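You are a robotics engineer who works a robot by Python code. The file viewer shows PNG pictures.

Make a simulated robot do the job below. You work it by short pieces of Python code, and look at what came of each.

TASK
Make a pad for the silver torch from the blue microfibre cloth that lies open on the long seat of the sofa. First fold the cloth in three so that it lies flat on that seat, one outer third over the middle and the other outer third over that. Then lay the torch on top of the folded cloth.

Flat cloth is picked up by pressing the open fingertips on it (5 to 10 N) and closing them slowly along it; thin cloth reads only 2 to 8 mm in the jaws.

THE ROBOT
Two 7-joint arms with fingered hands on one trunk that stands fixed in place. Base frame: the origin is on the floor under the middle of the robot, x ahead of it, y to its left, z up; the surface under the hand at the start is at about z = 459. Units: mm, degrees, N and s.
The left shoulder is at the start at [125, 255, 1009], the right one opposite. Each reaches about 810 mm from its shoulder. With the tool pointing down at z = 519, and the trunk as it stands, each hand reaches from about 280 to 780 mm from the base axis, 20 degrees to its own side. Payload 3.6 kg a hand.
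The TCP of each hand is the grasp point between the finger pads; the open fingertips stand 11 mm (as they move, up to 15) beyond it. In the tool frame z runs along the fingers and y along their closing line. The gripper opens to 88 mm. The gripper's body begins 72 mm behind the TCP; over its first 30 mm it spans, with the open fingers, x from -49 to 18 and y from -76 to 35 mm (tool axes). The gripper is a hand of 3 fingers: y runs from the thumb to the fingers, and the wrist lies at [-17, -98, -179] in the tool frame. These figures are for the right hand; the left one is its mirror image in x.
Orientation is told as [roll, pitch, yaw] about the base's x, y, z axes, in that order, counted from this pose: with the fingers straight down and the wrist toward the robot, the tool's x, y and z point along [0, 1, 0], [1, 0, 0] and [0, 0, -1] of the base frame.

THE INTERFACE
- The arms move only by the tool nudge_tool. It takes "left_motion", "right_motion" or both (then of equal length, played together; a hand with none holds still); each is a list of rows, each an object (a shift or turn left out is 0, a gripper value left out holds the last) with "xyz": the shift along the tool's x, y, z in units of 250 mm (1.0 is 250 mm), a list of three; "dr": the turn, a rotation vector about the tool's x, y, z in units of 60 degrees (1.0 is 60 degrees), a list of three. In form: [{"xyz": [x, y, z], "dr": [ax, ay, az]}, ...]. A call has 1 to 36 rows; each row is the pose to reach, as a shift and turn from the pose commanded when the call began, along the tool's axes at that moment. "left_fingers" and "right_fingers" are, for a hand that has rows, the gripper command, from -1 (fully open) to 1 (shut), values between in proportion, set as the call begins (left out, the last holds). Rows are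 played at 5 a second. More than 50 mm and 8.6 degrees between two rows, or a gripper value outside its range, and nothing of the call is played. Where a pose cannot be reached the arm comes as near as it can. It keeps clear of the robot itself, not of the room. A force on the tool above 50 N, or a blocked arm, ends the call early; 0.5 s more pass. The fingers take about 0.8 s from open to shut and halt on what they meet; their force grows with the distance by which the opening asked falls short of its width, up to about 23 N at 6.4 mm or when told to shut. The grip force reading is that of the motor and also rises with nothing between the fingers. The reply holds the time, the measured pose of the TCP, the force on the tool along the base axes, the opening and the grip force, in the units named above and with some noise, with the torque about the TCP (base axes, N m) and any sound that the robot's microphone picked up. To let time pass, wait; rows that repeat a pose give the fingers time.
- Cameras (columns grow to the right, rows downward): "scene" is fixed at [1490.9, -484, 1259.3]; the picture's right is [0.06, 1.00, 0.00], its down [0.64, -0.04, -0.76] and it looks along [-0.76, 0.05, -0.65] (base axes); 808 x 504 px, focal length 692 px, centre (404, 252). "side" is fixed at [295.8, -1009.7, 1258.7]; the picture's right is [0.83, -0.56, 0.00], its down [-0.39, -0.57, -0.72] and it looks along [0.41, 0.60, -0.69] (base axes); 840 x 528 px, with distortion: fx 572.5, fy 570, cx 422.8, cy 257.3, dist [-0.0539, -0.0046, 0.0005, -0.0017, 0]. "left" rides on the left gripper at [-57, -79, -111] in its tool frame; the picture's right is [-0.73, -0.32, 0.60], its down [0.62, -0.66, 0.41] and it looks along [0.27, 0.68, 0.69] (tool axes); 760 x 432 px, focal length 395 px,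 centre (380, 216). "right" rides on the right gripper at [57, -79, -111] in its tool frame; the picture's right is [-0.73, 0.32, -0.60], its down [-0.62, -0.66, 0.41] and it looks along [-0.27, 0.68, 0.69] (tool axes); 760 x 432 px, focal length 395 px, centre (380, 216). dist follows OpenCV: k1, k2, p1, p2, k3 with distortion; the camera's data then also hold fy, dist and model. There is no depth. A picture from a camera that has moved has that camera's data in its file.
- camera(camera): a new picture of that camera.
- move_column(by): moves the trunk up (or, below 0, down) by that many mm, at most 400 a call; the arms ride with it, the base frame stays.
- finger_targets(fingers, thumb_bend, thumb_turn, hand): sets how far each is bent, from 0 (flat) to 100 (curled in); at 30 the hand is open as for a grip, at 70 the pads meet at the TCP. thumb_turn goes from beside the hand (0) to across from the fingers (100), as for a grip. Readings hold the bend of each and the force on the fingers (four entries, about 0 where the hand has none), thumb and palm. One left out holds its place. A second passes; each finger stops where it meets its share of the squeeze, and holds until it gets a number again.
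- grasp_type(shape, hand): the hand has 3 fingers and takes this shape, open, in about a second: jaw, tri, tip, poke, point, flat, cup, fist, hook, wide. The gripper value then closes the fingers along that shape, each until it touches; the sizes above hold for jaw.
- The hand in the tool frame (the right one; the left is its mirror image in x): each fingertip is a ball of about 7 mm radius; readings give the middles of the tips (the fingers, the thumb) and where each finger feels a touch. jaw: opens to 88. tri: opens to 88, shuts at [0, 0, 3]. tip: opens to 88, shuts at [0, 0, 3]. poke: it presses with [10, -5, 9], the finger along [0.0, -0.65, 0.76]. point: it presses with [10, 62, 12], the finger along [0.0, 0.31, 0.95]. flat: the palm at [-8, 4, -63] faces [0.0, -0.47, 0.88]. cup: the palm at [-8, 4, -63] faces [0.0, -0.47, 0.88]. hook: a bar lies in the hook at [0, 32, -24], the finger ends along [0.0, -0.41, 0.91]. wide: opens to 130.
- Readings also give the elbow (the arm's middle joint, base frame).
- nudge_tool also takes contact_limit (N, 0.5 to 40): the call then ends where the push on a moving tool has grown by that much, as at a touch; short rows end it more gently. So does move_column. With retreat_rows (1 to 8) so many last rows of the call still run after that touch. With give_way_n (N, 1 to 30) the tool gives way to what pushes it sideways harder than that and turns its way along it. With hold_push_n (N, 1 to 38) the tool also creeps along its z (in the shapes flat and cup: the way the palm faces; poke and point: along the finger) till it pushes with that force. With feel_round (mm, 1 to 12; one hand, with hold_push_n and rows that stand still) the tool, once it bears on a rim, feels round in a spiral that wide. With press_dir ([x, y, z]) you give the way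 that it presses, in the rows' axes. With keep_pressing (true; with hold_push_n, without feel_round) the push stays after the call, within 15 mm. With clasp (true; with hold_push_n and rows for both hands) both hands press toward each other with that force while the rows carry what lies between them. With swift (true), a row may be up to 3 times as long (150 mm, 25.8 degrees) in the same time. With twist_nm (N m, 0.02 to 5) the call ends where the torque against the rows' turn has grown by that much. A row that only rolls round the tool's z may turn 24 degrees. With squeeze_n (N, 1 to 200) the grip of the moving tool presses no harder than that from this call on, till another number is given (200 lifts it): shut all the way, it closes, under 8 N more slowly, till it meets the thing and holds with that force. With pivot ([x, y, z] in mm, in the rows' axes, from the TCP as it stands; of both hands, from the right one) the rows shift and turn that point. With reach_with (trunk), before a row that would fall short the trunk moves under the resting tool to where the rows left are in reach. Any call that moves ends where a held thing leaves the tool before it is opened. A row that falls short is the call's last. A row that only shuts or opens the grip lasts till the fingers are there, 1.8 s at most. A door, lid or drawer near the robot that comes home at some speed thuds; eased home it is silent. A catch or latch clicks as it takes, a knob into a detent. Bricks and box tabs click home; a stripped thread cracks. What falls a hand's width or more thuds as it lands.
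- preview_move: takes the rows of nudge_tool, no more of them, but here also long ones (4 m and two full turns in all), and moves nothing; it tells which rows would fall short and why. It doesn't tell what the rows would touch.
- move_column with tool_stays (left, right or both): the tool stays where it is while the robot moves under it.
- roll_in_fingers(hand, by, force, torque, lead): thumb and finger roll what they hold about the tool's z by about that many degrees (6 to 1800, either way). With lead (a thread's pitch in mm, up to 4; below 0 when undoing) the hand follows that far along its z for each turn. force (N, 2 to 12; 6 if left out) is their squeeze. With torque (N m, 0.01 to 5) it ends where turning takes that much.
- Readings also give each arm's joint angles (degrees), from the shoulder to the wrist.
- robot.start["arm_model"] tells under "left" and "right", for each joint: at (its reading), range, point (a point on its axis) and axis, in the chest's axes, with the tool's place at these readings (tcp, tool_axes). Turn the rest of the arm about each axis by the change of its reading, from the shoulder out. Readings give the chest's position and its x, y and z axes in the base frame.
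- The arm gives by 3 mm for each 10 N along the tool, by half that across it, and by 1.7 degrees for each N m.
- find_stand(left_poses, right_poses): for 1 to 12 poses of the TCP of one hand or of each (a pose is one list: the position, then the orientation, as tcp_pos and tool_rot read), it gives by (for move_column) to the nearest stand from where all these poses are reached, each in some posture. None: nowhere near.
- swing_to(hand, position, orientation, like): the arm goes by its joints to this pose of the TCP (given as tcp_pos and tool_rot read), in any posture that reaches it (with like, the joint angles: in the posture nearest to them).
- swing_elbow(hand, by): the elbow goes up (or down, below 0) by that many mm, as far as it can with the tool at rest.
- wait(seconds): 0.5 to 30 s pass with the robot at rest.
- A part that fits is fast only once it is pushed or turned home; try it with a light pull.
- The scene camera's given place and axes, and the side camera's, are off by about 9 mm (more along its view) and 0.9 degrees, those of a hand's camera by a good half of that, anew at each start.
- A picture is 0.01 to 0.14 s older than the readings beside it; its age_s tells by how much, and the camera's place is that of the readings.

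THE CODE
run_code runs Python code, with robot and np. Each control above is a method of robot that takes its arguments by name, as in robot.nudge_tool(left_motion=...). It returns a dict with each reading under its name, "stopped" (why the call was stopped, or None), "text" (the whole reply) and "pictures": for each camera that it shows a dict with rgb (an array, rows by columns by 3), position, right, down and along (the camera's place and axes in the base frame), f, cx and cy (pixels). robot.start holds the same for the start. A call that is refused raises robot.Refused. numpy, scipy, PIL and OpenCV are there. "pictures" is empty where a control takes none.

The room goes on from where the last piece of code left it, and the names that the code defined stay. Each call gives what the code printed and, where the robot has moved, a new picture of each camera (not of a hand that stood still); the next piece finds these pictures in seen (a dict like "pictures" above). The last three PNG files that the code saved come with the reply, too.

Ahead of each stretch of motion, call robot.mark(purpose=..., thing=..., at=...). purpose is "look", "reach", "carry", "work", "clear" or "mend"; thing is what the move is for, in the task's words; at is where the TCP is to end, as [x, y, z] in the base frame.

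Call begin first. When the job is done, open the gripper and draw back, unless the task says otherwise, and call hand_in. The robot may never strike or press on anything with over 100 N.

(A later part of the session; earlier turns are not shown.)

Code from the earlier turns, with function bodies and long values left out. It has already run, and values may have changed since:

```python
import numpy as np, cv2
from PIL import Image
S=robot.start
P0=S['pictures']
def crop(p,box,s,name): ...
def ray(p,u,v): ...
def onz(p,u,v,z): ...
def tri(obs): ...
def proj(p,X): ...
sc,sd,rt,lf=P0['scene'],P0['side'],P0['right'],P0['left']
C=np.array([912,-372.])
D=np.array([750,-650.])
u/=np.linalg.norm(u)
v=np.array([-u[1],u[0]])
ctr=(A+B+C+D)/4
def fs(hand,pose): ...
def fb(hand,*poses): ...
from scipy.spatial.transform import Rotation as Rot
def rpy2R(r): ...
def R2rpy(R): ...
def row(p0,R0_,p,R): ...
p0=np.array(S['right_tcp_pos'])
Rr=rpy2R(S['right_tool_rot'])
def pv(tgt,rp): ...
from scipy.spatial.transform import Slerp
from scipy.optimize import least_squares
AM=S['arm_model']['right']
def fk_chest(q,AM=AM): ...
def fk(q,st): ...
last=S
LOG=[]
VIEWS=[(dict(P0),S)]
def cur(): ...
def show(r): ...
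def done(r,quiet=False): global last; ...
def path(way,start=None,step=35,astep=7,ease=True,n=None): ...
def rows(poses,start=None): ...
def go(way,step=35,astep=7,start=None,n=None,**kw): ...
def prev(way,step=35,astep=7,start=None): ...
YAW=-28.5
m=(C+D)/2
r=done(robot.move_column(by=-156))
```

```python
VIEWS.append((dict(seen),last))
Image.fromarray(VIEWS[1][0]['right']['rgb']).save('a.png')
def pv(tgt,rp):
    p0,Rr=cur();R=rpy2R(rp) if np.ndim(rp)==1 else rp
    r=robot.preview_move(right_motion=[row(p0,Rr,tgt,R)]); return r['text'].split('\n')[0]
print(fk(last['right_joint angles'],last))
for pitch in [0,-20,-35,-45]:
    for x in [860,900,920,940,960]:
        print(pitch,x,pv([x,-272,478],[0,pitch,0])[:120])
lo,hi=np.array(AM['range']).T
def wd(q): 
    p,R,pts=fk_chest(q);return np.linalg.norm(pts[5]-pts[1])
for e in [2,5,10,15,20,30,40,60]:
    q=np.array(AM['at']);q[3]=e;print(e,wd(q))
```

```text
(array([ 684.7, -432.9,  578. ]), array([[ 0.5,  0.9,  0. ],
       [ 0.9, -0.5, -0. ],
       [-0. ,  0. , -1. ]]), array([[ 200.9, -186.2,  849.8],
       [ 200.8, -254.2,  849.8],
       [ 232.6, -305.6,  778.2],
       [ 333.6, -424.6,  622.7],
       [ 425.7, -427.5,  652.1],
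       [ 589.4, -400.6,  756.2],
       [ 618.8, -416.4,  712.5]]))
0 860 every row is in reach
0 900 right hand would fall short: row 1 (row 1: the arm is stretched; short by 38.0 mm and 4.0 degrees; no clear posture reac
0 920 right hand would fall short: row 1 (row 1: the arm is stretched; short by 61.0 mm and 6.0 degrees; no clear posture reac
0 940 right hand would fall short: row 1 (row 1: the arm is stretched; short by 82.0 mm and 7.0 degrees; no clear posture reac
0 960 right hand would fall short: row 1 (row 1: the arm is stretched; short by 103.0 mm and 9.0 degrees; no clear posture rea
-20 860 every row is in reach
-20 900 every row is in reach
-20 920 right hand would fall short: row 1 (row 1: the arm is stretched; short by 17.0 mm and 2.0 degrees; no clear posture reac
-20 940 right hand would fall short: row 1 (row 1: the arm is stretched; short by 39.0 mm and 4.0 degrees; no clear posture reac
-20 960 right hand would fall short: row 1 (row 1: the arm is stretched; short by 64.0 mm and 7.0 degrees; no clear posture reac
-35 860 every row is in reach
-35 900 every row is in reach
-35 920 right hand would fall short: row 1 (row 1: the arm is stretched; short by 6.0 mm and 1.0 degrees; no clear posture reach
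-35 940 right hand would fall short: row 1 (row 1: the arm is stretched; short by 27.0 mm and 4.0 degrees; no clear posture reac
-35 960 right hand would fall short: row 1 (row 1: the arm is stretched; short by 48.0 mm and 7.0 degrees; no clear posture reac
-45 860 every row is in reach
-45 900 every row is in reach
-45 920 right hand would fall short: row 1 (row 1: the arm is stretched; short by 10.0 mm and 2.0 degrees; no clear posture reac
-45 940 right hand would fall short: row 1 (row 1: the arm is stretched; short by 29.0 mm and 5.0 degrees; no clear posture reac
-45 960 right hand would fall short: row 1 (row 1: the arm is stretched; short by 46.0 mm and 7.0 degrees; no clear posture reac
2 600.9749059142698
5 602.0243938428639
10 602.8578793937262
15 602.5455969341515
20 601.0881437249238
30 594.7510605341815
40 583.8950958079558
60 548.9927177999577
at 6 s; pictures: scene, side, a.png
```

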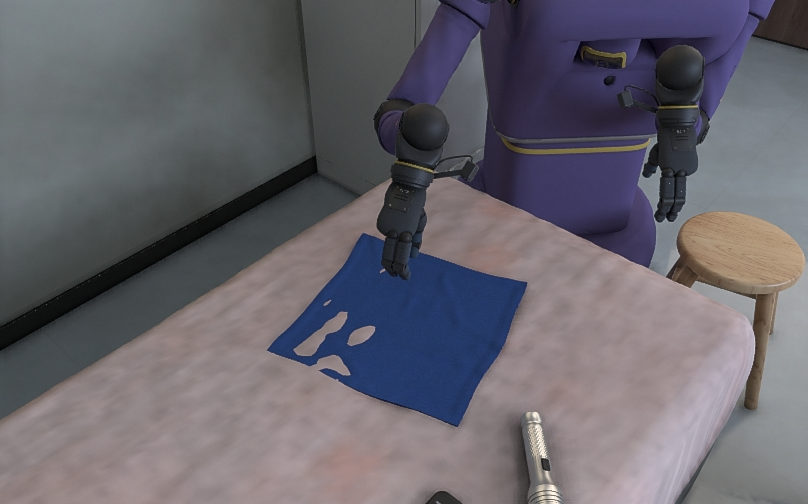

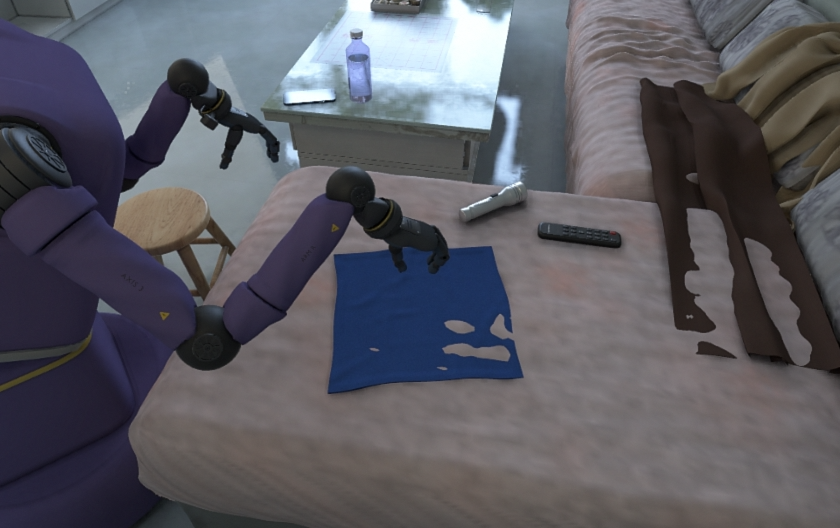

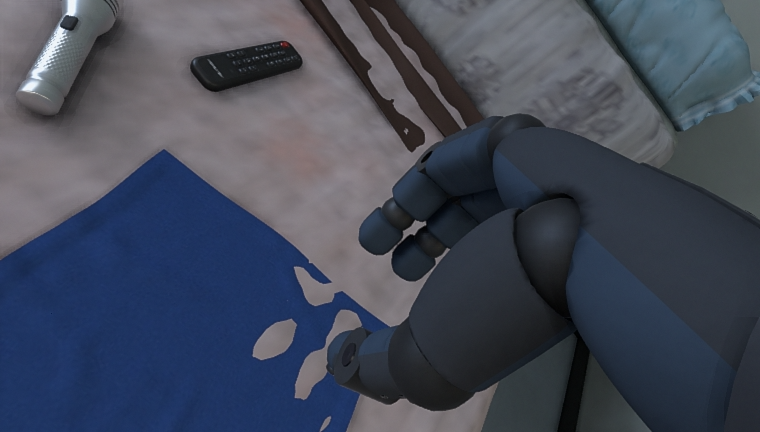

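```python
def bluemask(p):
    im=p['rgb'].astype(float);r,g,b=im[...,0],im[...,1],im[...,2]
    return ((b-r)/(b+r+1)>0.3)&(b>45)&(b>g*1.3)
def corner(p,uv,rad=9):
    im=cv2.resize(p['rgb'],None,fx=4,fy=4,interpolation=cv2.INTER_CUBIC).astype(float)
    m=(im[...,2]-im[...,0])>18
    yy,xx=np.nonzero(m);P=np.stack([(xx+.5)/4-.5,(yy+.5)/4-.5],1)
    P=P[np.linalg.norm(P-uv,axis=1)<rad];d=uv-P.mean(0);d/=np.linalg.norm(d)
    return P[np.argsort(P@d)[-3:]].mean(0)
def hole(p,uv):
    im=p['rgb'].astype(float);m=((im[...,2]-im[...,0])<25).astype(np.uint8)
    n,lab,st,cen=cv2.connectedComponentsWithStats(m)
    i=np.argmin(np.linalg.norm(cen-uv,axis=1));return cen[i]
V={'sc':sc,'sd':sd,'r0':rt,'l0':lf,'r1':VIEWS[1][0]['right'],'r2':VIEWS[2][0]['right'],'l2':VIEWS[2][0]['left']}
OB={'A':{'sc':(363,233),'sd':(328,393),'r0':(301.5,335.5)},
'B':{'sc':(527,282),'sd':(334,254),'r0':(164,60),'l0':(729,195),'l2':(728,17)},
'C':{'sc':(458,427),'sd':(492,246),'r0':(362.5,61.5),'r1':(164,149),'r2':(209,41)},
'D':{'sc':(267,350),'sd':(523,378),'r0':(458,233)}}
for k in OB:
    for c in OB[k]: OB[k][c]=corner(V[c],np.array(OB[k][c],float))
H={'h1':{'sc':(383,270),'sd':(375,349),'r0':(320,238)},'h2':{'sc':(327,303),'sd':(442,368),'r0':(398,243),'r1':(325,424)},
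'h3':{'sc':(361,335),'sd':(459,326),'r1':(275,339),'r2':(361,297)}}
for k in H:
    OB[k]={c:hole(V[c],np.array(x,float)) for c,x in H[k].items()}
print(OB)
fig=[]
for nm,p,X in [('sc',seen['scene'],last),('sd',seen['side'],last),('r2',seen.get('right',V['r2']),last)]:
    im=cv2.resize(p['rgb'],None,fx=3,fy=3,interpolation=cv2.INTER_CUBIC)
    im=(255*(im/255.)**0.6).astype(np.uint8)
    for h in ['right','left']:
        T=np.array(X[h+'_tcp_pos'])+np.array(X[h+'_fingertips'])@rpy2R(X[h+'_tool_rot']).T
        for t in T:
            q=proj(p,t)[0];rad=7*p['f']/((t-p['position'])@p['along'])
            if abs(q).max()<2000 and rad>0: cv2.circle(im,(int(q[0]*3+1),int(q[1]*3+1)),int(rad*3),(255,255,0),1)
    box={'sc':(1050,450,2200,950),'sd':(600,350,1450,900),'r2':(850,500,1500,1296)}[nm]
    Image.fromarray(im).crop(box).save(nm+'.png')
```

```text
{'A': {'sc': array([363., 233.]), 'sd': array([328.1, 392.4]), 'r0': array([301.6, 334.6])}, 'B': {'sc': array([526.6, 282.5]), 'sd': array([333.8, 254.5]), 'r0': array([163.9,  60.2]), 'l0': array([728. , 195.8]), 'l2': array([726.6,  17.9])}, 'C': {'sc': array([457.2, 425.8]), 'sd': array([490.9, 245.9]), 'r0': array([362. ,  61.1]), 'r1': array([163.4, 148.6]), 'r2': array([208.9,  40.9])}, 'D': {'sc': array([267.3, 349.5]), 'sd': array([522.6, 376.5]), 'r0': array([458.5, 232. ])}, 'h1': {'sc': array([382.6, 270. ]), 'sd': array([374., 349.]), 'r0': array([320. , 237.5])}, 'h2': {'sc': array([326.8, 302.4]), 'sd': array([442.6, 367.9]), 'r0': array([399. , 242.5]), 'r1': array([325. , 423.2])}, 'h3': {'sc': array([360.5, 335. ]), 'sd': array([458.9, 326.2]), 'r1': array([274.6, 339.6]), 'r2': array([361.1, 297.3])}}
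at 6 s; pictures: sc.png, sd.png, r2.png
```

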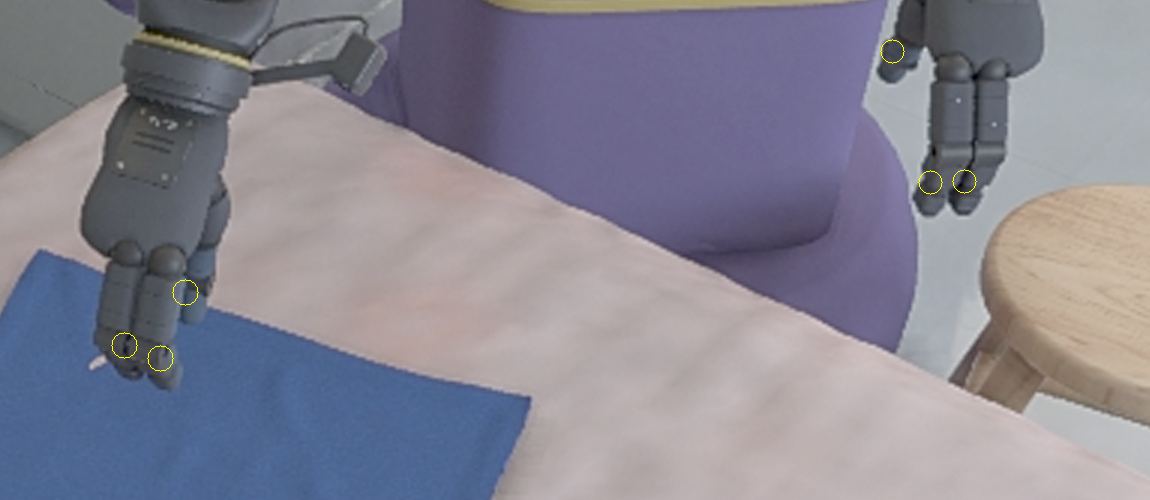

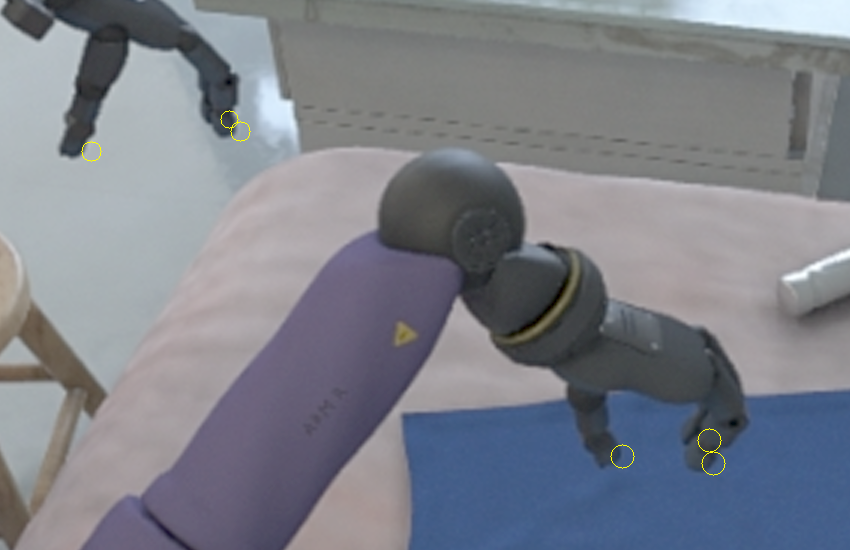

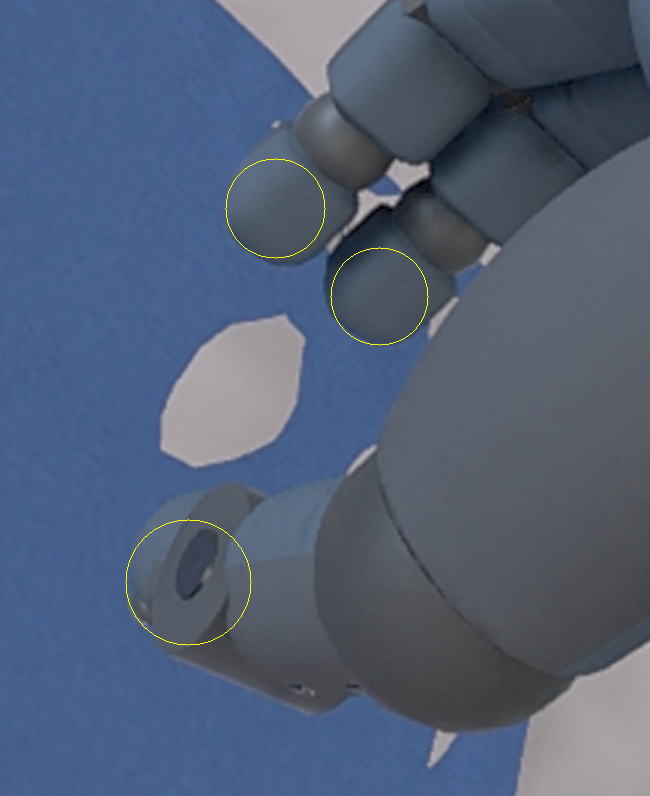

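```python
def corr(p,x):
    Rc=np.array([p['right'],p['down'],p['along']]).T
    q=dict(p);q['position']=np.array(p['position'])+Rc@x[:3]
    Rn=Rc@Rot.from_rotvec(x[3:],degrees=True).as_matrix()
    q['right'],q['down'],q['along']=Rn.T;return q
def tips(X,h='right'): return np.array(X[h+'_tcp_pos'])+np.array(X[h+'_fingertips'])@rpy2R(X[h+'_tool_rot']).T
TR,TL=tips(last),tips(last,'left')
def cr(u,v,ox,oy): return np.array([(u+ox-1)/3,(v+oy-1)/3])
CP=[('sc',TR[0],cr(165,376,1050,450),1.2),('sc',TR[1],cr(130,366,1050,450),1.2),('sc',TR[2],cr(192,310,1050,450),1.2),
('sc',TL[0],cr(930,201,1050,450),1.2),('sc',TL[1],cr(964,200,1050,450),1.2),('sc',TL[2],cr(891,70,1050,450),1.2),
('sd',TR[2],cr(604,455,600,350),1.2),('sd',TR[1],cr(697,460,600,350),1.2),('sd',TL[2],cr(71,146,600,350),1.2),('sd',TL[0],cr(225,126,600,350),1.2),
('r2',TR[0],cr(280,210,850,500),3),('r2',TR[1],cr(378,292,850,500),3)]
grp={'sc':0,'sd':1,'r0':2,'r1':2,'r2':2,'l0':3,'l2':3}
names=list(OB)
X0=np.array([tri([(V[c],*uv) for c,uv in OB[k].items()])[0] for k in names])
def res(x):
    cs=x[:24].reshape(4,6);X=x[24:].reshape(-1,3);out=[]
    Vc={c:corr(V[c],cs[grp[c]]) for c in V}
    for i,k in enumerate(names):
        for c,uv in OB[k].items(): out+=list((proj(Vc[c],X[i])[0]-uv)/(0.7 if grp[c]<2 else 1.5))
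    for c,Xc,uv,s in CP: out+=list((proj(Vc[c],Xc)[0]-uv)/s)
    for g in range(4): out+=list(cs[g]/(np.array([5,5,8,.6,.6,.6]) if g<2 else np.array([3,3,4,.35,.35,.35])))
    return np.array(out)
o=least_squares(res,np.r_[np.zeros(24),X0.ravel()])
CS=o.x[:24].reshape(4,6);print(CS,np.sqrt((o.fun**2).mean()))
for k,X in zip(names,o.x[24:].reshape(-1,3)): print(k,X)
CAM={'scene':0,'side':1,'right':2,'left':3}
def cam(p,name): return corr(p,CS[CAM[name]])
def ortho(p,name,z=461,c=None,half=260,s=1.8):
    """top view in cloth axes: up = +u (away), left = +v"""
    c=ctr if c is None else c
    n=int(2*half*s);a=half-(np.arange(n)+.5)/s
    U,W=np.meshgrid(a,a,indexing='ij')
    XY=c+U[...,None]*u+W[...,None]*v
    X=np.c_[XY.reshape(-1,2),np.full(n*n,z)];pc=cam(p,name)
    q=proj(pc,X);q[(X-pc['position'])@pc['along']<10]=-99
    q=q.reshape(n,n,2).astype(np.float32)
    im=cv2.remap(p['rgb'],q[...,0],q[...,1],cv2.INTER_CUBIC)
    im=(255*(im/255.)**0.7).astype(np.uint8)
    for g in range(-250,251,50):
        k=int((half-g)*s)
        for h in range(-250,251,50):
            cv2.drawMarker(im,(k,int((half-h)*s)),(255,255,0),cv2.MARKER_CROSS,7,1)
        cv2.putText(im,str(g),(k-12,12),0,0.4,(255,255,255),1);cv2.putText(im,str(g),(0,k+4),0,0.4,(255,255,255),1)
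    return im
Image.fromarray(ortho(sc,'scene')).save('a.png');Image.fromarray(ortho(sd,'side')).save('b.png');Image.fromarray(ortho(V['r1'],'right')).save('c.png')
```

```text
[[-2.4 -2.3 -6.7  0.4 -0.   0.1]
 [ 1.8 -0.7  3.9 -0.2  0.4  0. ]
 [-0.5 -1.  -4.5 -0.3  0.1  0. ]
 [ 0.9  0.7 -3.4 -0.1  0.   0.2]] 0.3392462789325236
A [ 468.6 -500.2  459.5]
B [ 629.2 -221.6  463.4]
C [ 911.3 -376.4  458.2]
D [ 750.  -654.4  457.1]
h1 [ 575.4 -466.9  458.9]
h2 [ 650.5 -564.3  457.3]
h3 [ 727.7 -508.3  456.7]
at 6 s; pictures: a.png, b.png, c.png
```

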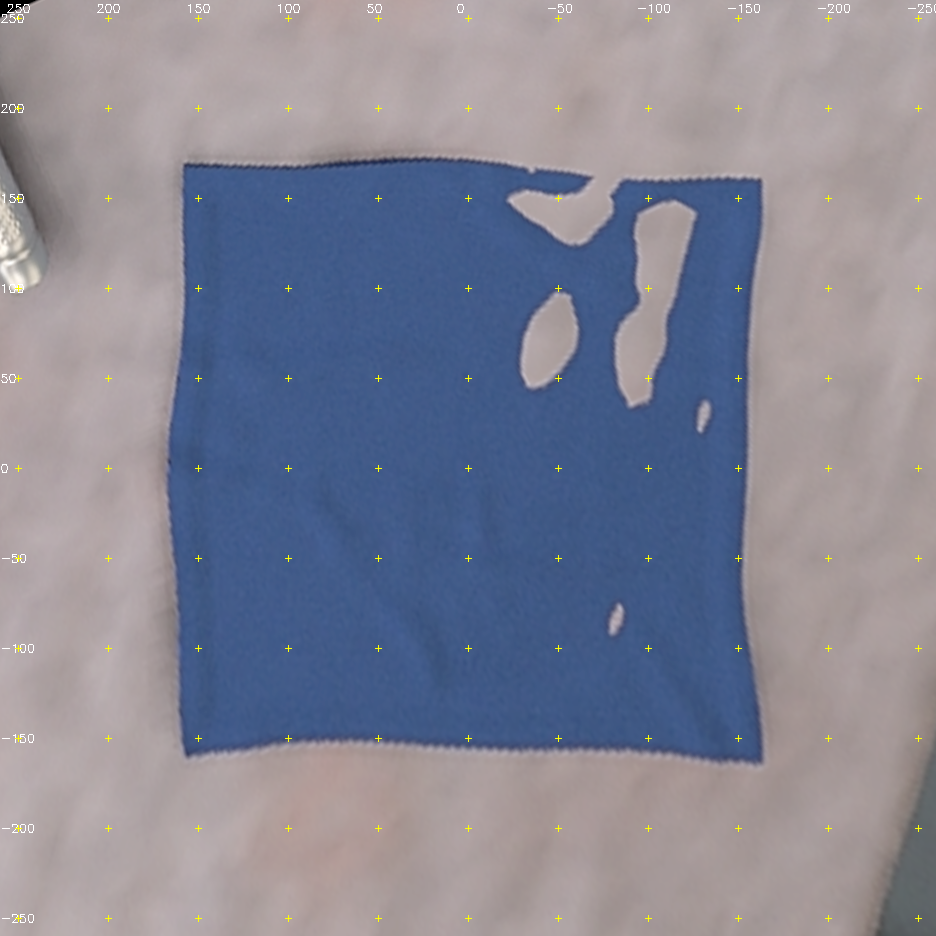

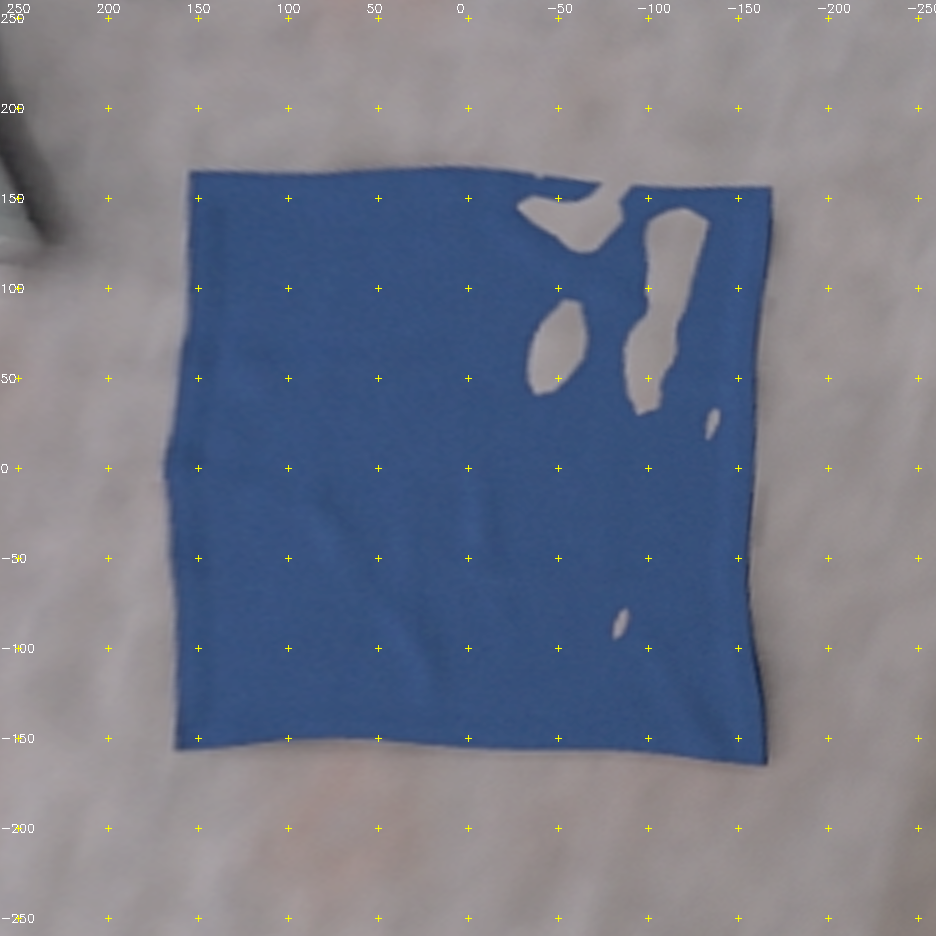

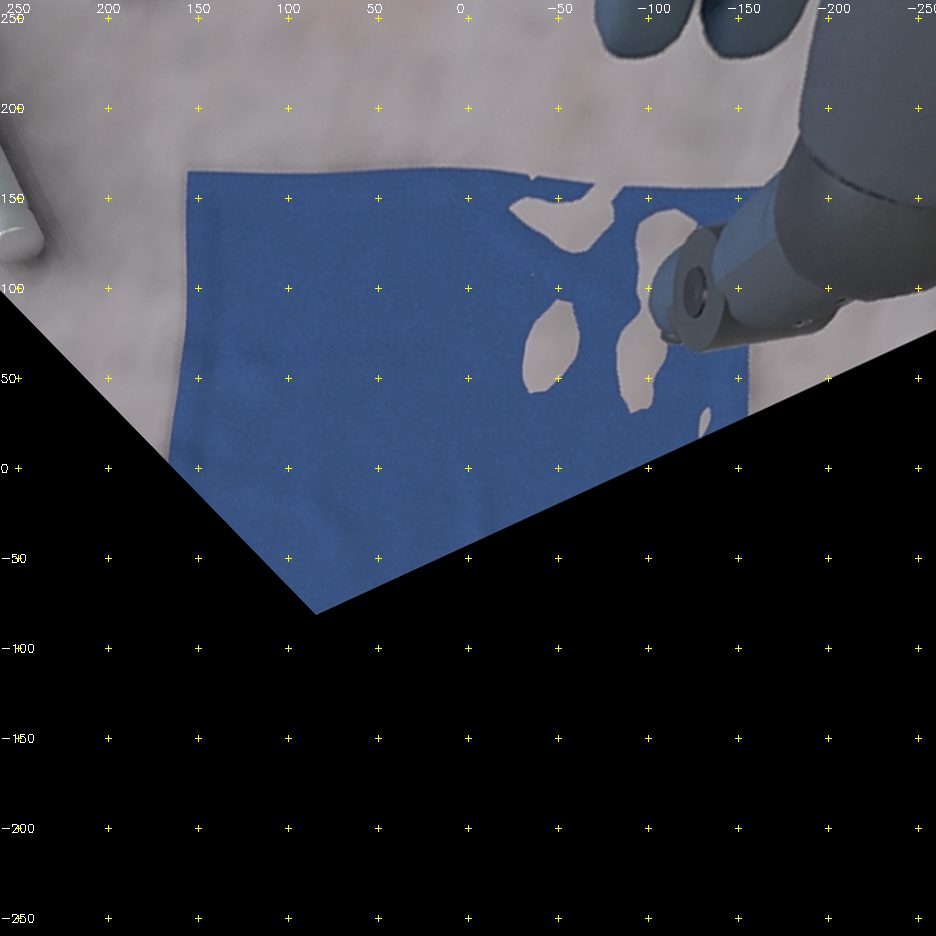

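```python
def W(a,b,z): return np.array([*(ctr+a*u+b*v),z])
def UV(p): 
    p=np.atleast_2d(p);return np.c_[(p[:,:2]-ctr)@u,(p[:,:2]-ctr)@v,p[:,2]].squeeze()
def RP(pitch,dy=0,roll=0): return rpy2R([roll,pitch,YAW+dy])
prev([(W(125,0,505),RP(-3.5)),(W(143,0,482),RP(-3.5)),(W(143,0,462),RP(-3.5))])
r=go([(W(115,0,512),RP(-3)),(W(143,0,482),RP(-3.5))],step=30,right_fingers=0.45)
print(UV(tips(last)),last['right_elbow'])
def overlay(p,name,X=None,s=2,box=None,pts=()):
    X=X or last;pc=cam(p,name)
    im=cv2.resize(p['rgb'],None,fx=s,fy=s,interpolation=cv2.INTER_CUBIC);im=(255*(im/255.)**0.65).astype(np.uint8)
    for t in pts:
        q=proj(pc,t)[0];cv2.drawMarker(im,(int((q[0]+.5)*s),int((q[1]+.5)*s)),(255,255,0),cv2.MARKER_CROSS,12,1)
    im=Image.fromarray(im)
    return im.crop([b*s for b in box]) if box else im
p=robot.camera(camera='right')['pictures']['right']
T=tips(last);overlay(p,'right',s=3,box=(200,130,520,432),pts=[np.r_[t[:2],459] for t in T]).save('a.png')
```

```text
every row is in reach
right fingertips at the last pose, as now bent (base frame): [[844.0, -506.0, 458.0], [835.0, -524.0, 458.0], [795.0, -491.0, 457.0]]
t 8.4 stop None pos [817.7, -503.8, 480.8] rot [0.2, -3.3, -28.5] F [0.5, 0.2, -0.2] M [-0.06, 0.01, 0.01] w 23.1 gf 0.1
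   bend [59.0, 60.0, 100.0] ff [0.0, 0.1, 0.1, 0.1, 0.0, 0.0] tips [[10.0, 20.6, 4.3], [-10.0, 20.3, 3.5], [0.0, -20.1, 3.2]] q [77.3, 25.9, -9.2, 40.1, 11.8, -50.8, 19.1]
[[165.   10.  477.7]
 [164.6 -10.  478.4]
 [124.3  -0.  476.4]] [433.7, -387.5, 684.1]
at 8 s; pictures: scene, right, side, a.png
```

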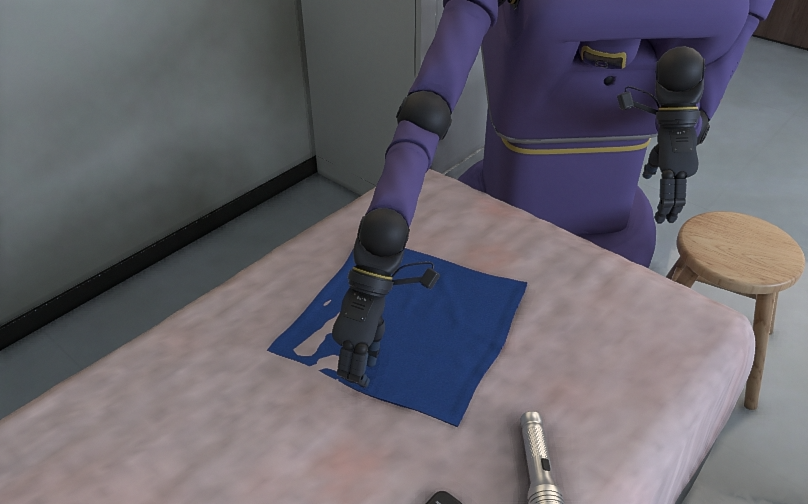

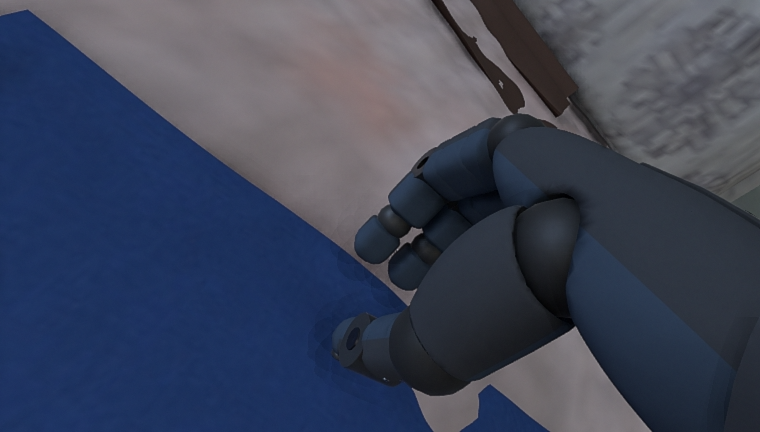

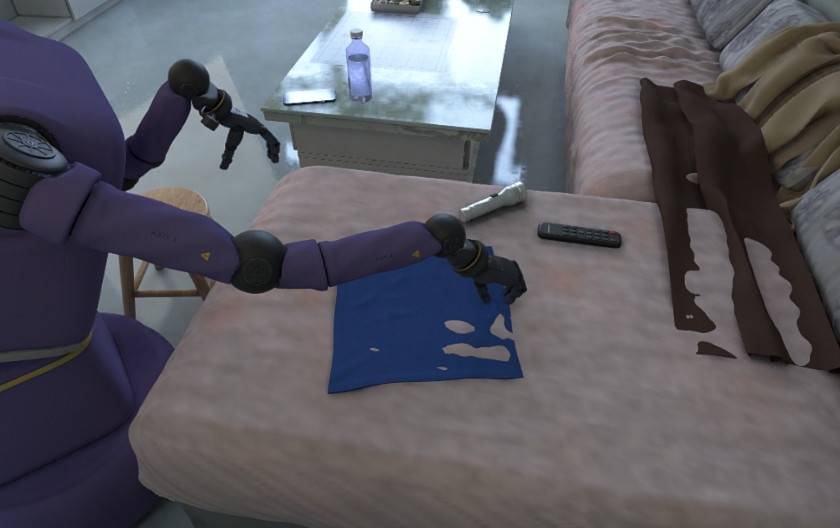

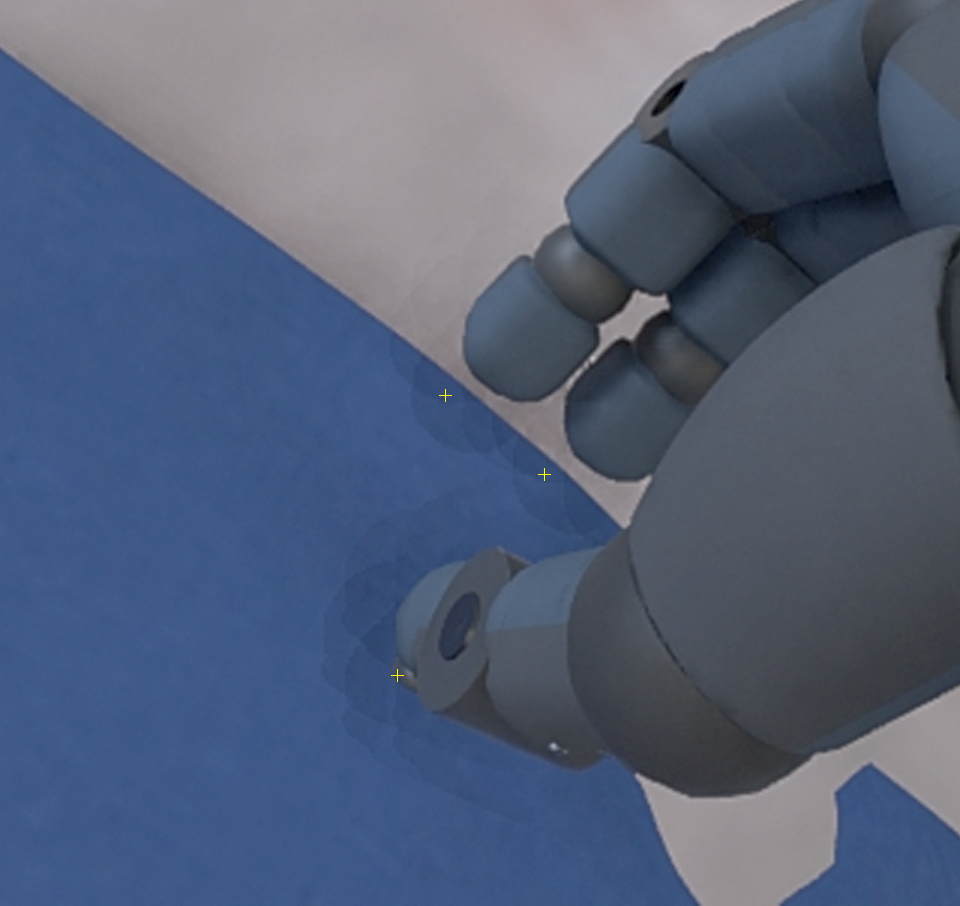

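```python
r=go([(W(141.5,0,459),RP(-3.0))],n=6,contact_limit=5)
print(UV(tips(last)));print(r['text'])
```

```text
t 9.8 stop stopped in row 5 (right hand): the force on the tool changed by as much as was asked; the commanded pose now lies on the row's line, as far along as the tool got pos [816.5, -503.2, 474.1] rot [0.3, -3.3, -28.6] F [0.3, -1.0, 1.6] M [0.02, 0.03, -0.02] w 23.3 gf 0.0
   bend [59.0, 60.0, 100.0] ff [0.0, 0.0, 0.0, 0.0, 1.4, 0.0] tips [[10.0, 20.6, 4.3], [-10.0, 20.3, 3.5], [0.0, -20.1, 3.2]] q [77.4, 25.5, -9.2, 38.6, 11.7, -49.4, 19.1]
[[163.7   9.9 471. ]
 [163.3 -10.1 471.7]
 [123.   -0.  469.7]]
time: 9.8
left_tcp_pos: [566.1, -5.1, 594.2]
left_tool_rot: [0.0, 9.5, 0.0]
left_wrist_force: [0.2, -0.7, -0.6]
left_moment: [0.0, -0.02, -0.02]
left_gripper_width: 87.5
left_grip_force: 0.1
left_shape: jaw
left_bend: [30.0, 30.0, 97.0]
left_finger forces: [0.0, 0.0, 0.0, 0.0, 0.0, 0.0]
left_fingertips: [[-9.2, 51.3, 2.7], [10.0, 51.0, 3.0], [-0.3, -51.2, 1.5]]
left_joint angles: [49.1, -19.6, -34.6, 112.1, -22.5, -115.6, 24.1]
left_elbow: [325.2, 135.2, 589.6]
right_tcp_pos: [816.5, -503.2, 474.1]
right_tool_rot: [0.3, -3.3, -28.6]
right_wrist_force: [0.3, -1.0, 1.6]
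right_moment: [0.02, 0.03, -0.02]
right_gripper_width: 23.3
right_grip_force: 0.0
right_shape: jaw
right_bend: [59.0, 60.0, 100.0]
right_finger forces: [0.0, 0.0, 0.0, 0.0, 1.4, 0.0]
right_fingertips: [[10.0, 20.6, 4.3], [-10.0, 20.3, 3.5], [0.0, -20.1, 3.2]]
right_touch: [-, -, [4.0, -24.2, 11.9]]
right_joint angles: [77.4, 25.5, -9.2, 38.6, 11.7, -49.4, 19.1]
right_elbow: [434.4, -387.3, 684.1]
right joints allow a turn about the tool's z of: [30.0, -20.0]
trunk travel left (down, up): [0.0, 757.0]
chest position: [187.7, -1.8, 856.6]
chest axes: [[0.878, 0.0006, -0.4786], [0.0, 1.0, 0.0012], [0.4786, -0.001, 0.878]]
stopped in row 5 (right hand): the force on the tool changed by as much as was asked; the commanded pose now lies on the row's line, as far along as the tool got
at 10 s; pictures: scene, right, side
```

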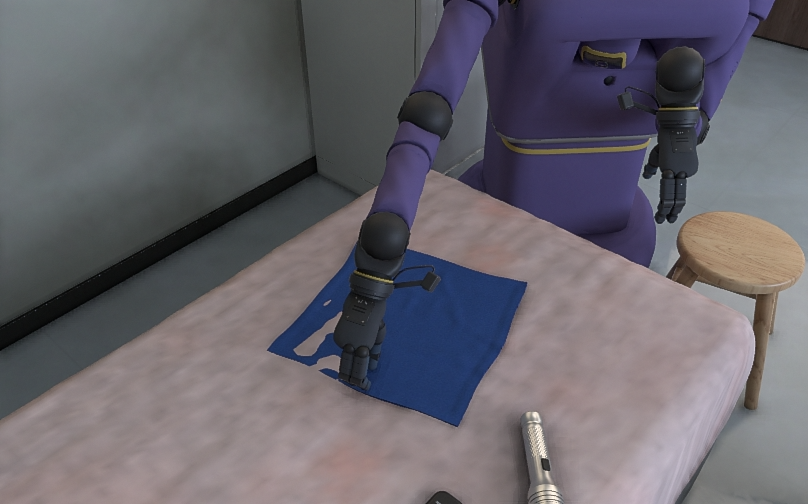

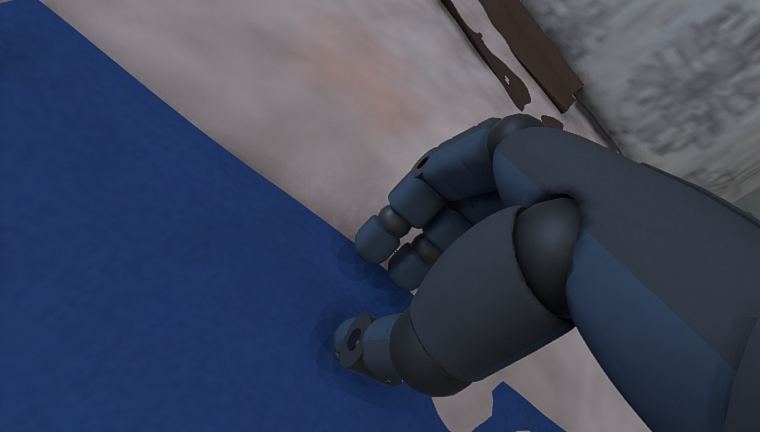

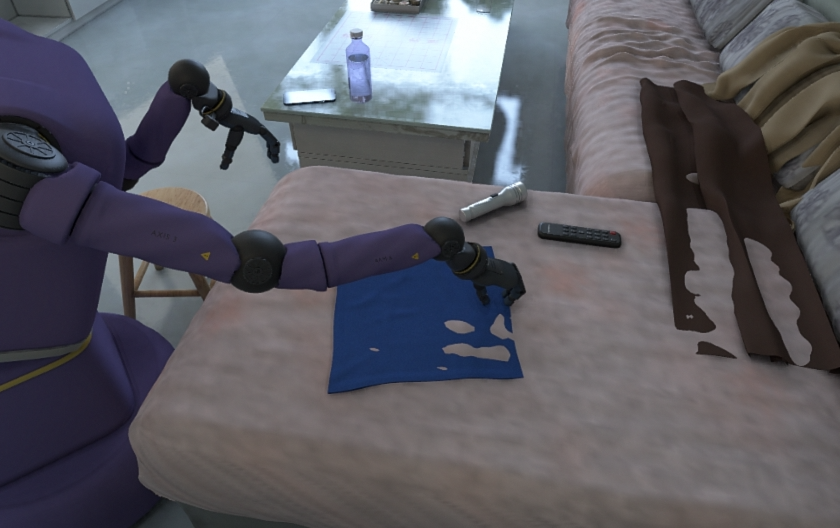

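```python
p,R=cur()
tg=W(141.5,0,472.5)
prev([(tg,RP(-0.3)),(tg-[0,0,4],RP(-0.3))])
ps=path([(tg,RP(-0.3))],n=3);ps+= [ps[-1]]*3
r=done(robot.nudge_tool(right_motion=rows(ps),hold_push_n=7))
print(UV(tips(last)),r.get('right_touch'))
p=robot.camera(camera='right')['pictures']['right']
T=tips(last);overlay(p,'right',s=3,box=(200,130,520,432),pts=[np.r_[t[:2],461] for t in T]).save('a.png')
```

```text
every row is in reach
right fingertips at the last pose, as now bent (base frame): [[838.0, -503.0, 465.0], [828.0, -520.0, 465.0], [798.0, -492.0, 466.0]]
t 11.4 stop None pos [817.1, -501.7, 472.2] rot [-0.5, -0.4, -28.5] F [0.1, -1.9, 6.2] M [0.01, 0.05, 0.03] w 23.6 gf 0.1
   bend [59.0, 59.0, 100.0] ff [0.1, 1.2, 0.1, 0.1, 5.0, 0.0] tips [[10.3, 18.4, 3.7], [-10.1, 19.2, 3.8], [0.5, -19.7, 2.1]] q [81.9, 24.4, -10.0, 31.4, 11.8, -49.6, 16.8]
[[161.1  11.8 468.5]
 [161.9  -8.6 468.6]
 [123.    2.  470. ]] [None, [-5.7, 21.1, 11.9], [3.2, -22.9, 12.1]]
at 11 s; pictures: scene, side, a.png
```

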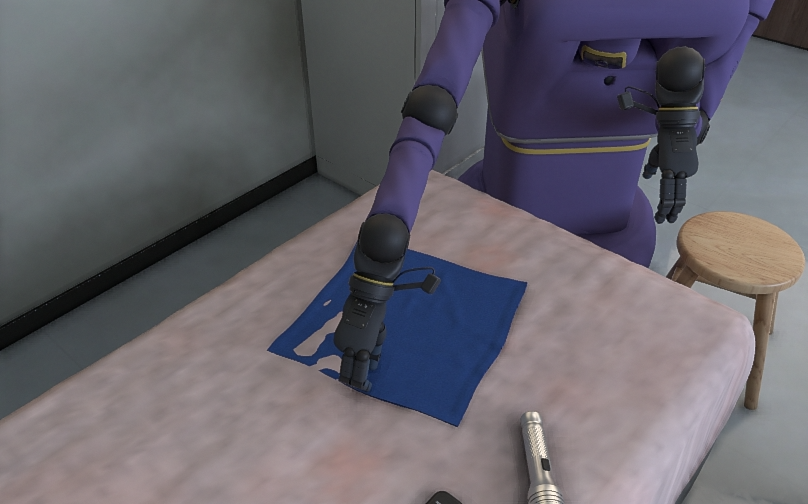

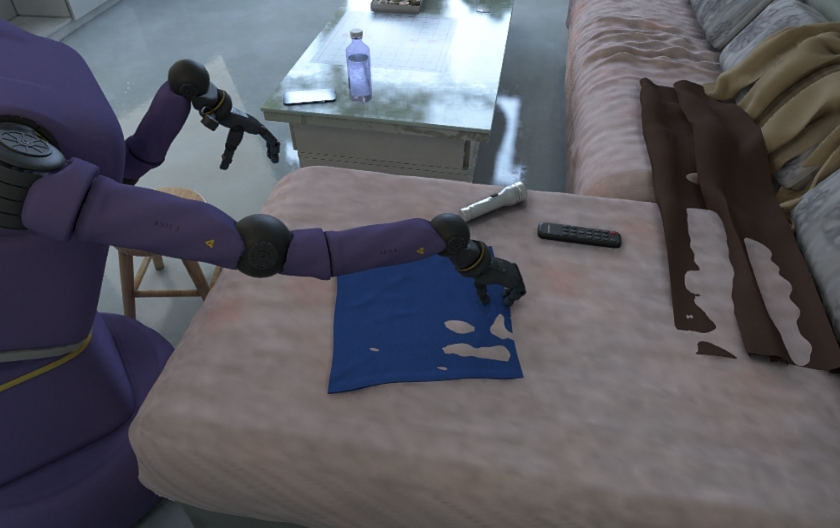

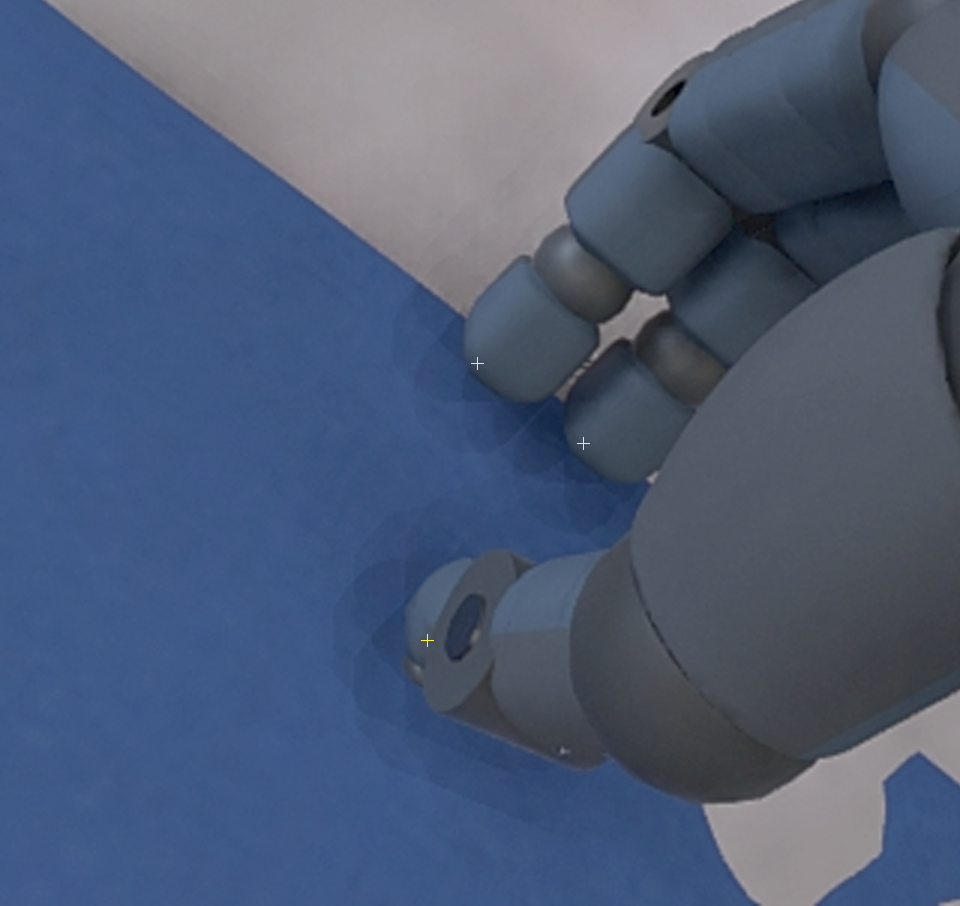

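```python
robot.mark(purpose='work',thing='pinch the far edge of the cloth',at=[817,-502,472])
still=lambda n:[{'xyz':[0,0,0],'dr':[0,0,0]} for _ in range(n)]
r=done(robot.nudge_tool(right_motion=still(6),right_fingers=1,squeeze_n=7.5,hold_push_n=8))
print(UV(tips(last)),r.get('right_touch'))
p=robot.camera(camera='right')['pictures']['right']
overlay(p,'right',s=3,box=(200,130,520,432)).save('a.png')
```

```text
t 13.1 stop None pos [817.0, -501.4, 472.0] rot [-0.4, -0.1, -28.4] F [-2.4, 1.0, 4.9] M [0.06, 0.07, -0.02] w 0.2 gf 7.3
   bend [72.0, 70.0, 100.0] ff [0.0, 0.1, 0.0, 0.1, 8.6, 0.1] tips [[10.4, 1.7, 3.1], [-9.4, 2.5, 3.4], [-0.1, -7.9, 2.7]] q [81.7, 24.5, -9.8, 31.9, 12.2, -50.1, 16.6]
[[144.1  12.1 468.8]
 [144.9  -7.7 468.7]
 [134.5   1.6 469.3]] [None, None, [2.1, -7.4, 7.6]]
at 13 s; pictures: scene, right, side, a.png
```

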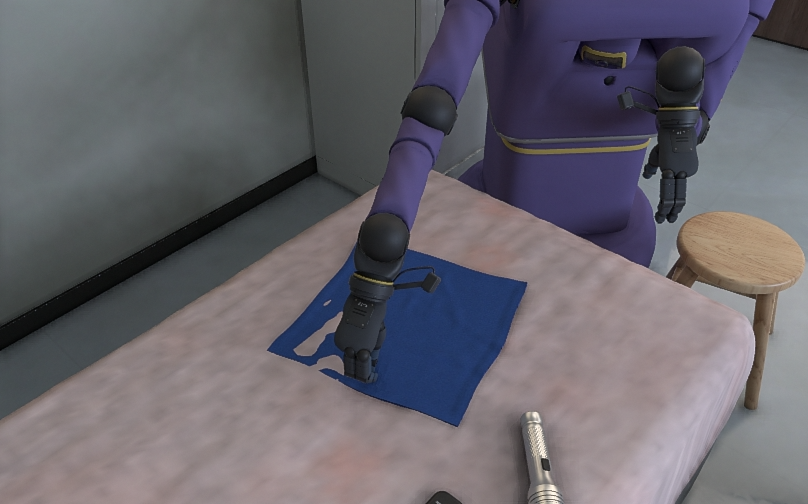

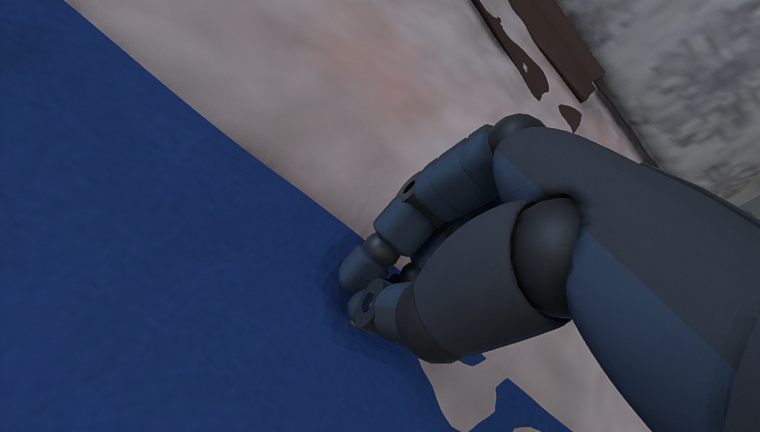

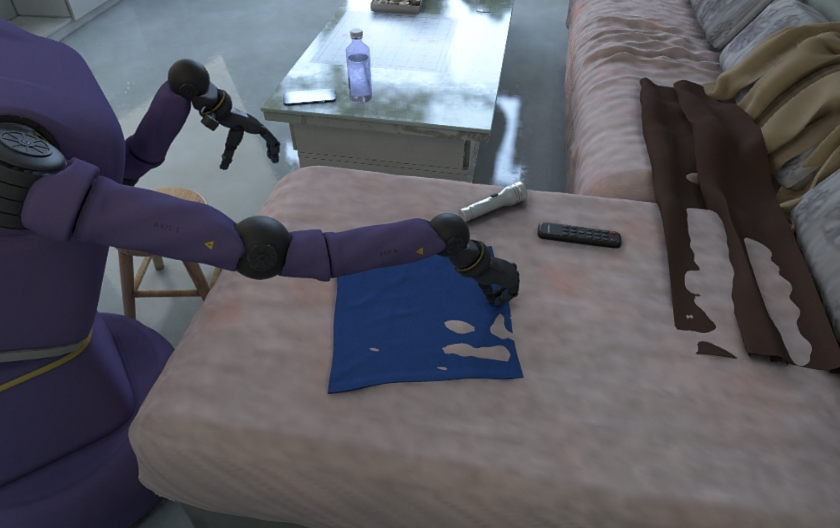

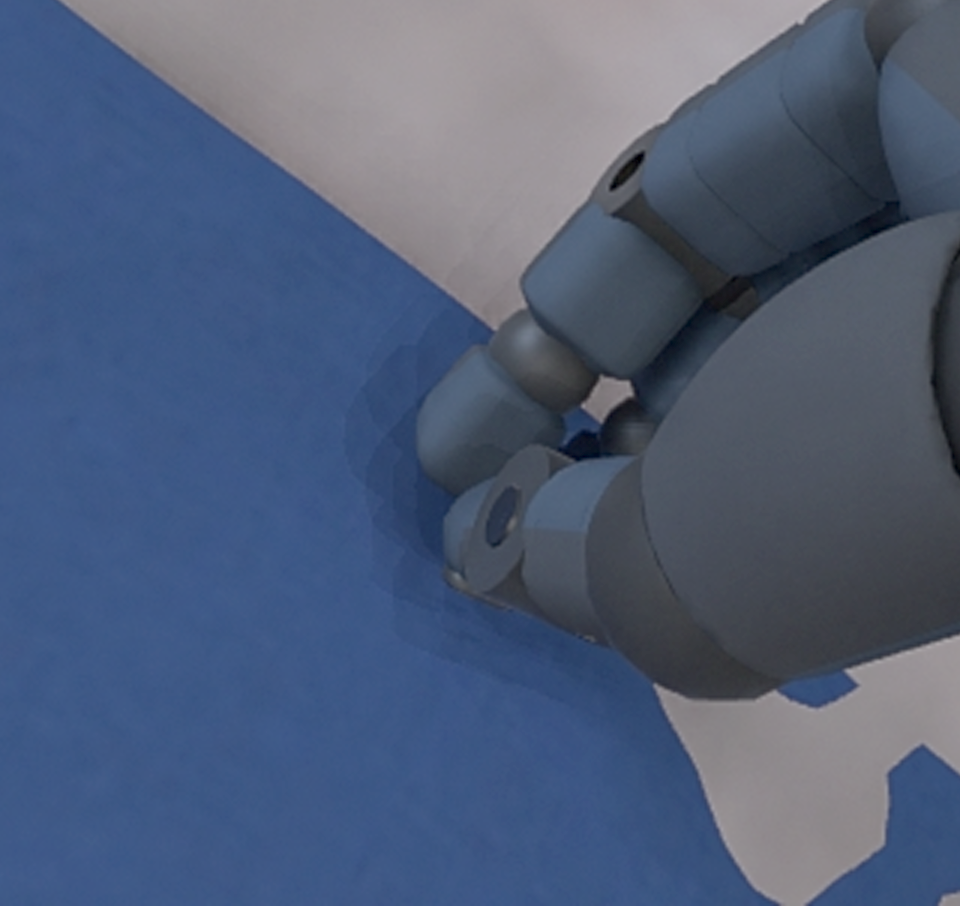

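```python
a=ortho(sd,'side',z=459);b=ortho(seen['side'],'side',z=459)
a2=ortho(sc,'scene',z=459);b2=ortho(seen['scene'],'scene',z=459)
def edges(a,b):
    m=((a[...,2].astype(int)-a[...,0])>35).astype(np.uint8)
    cs,_=cv2.findContours(m,cv2.RETR_LIST,cv2.CHAIN_APPROX_NONE);b=b.copy();cv2.drawContours(b,[c for c in cs if len(c)>30],-1,(255,0,0),1);return b
Image.fromarray(edges(a,b)).save('a.png');Image.fromarray(edges(a2,b2)).save('b.png')
g=V['r2']['rgb'].astype(float).sum(2);g=cv2.GaussianBlur(g,(0,0),2.5)
Image.fromarray(np.clip((g-130)*4,0,255).astype(np.uint8)).resize((1520,864)).save('c.png')
```

```text
at 13 s; pictures: a.png, b.png, c.png
```

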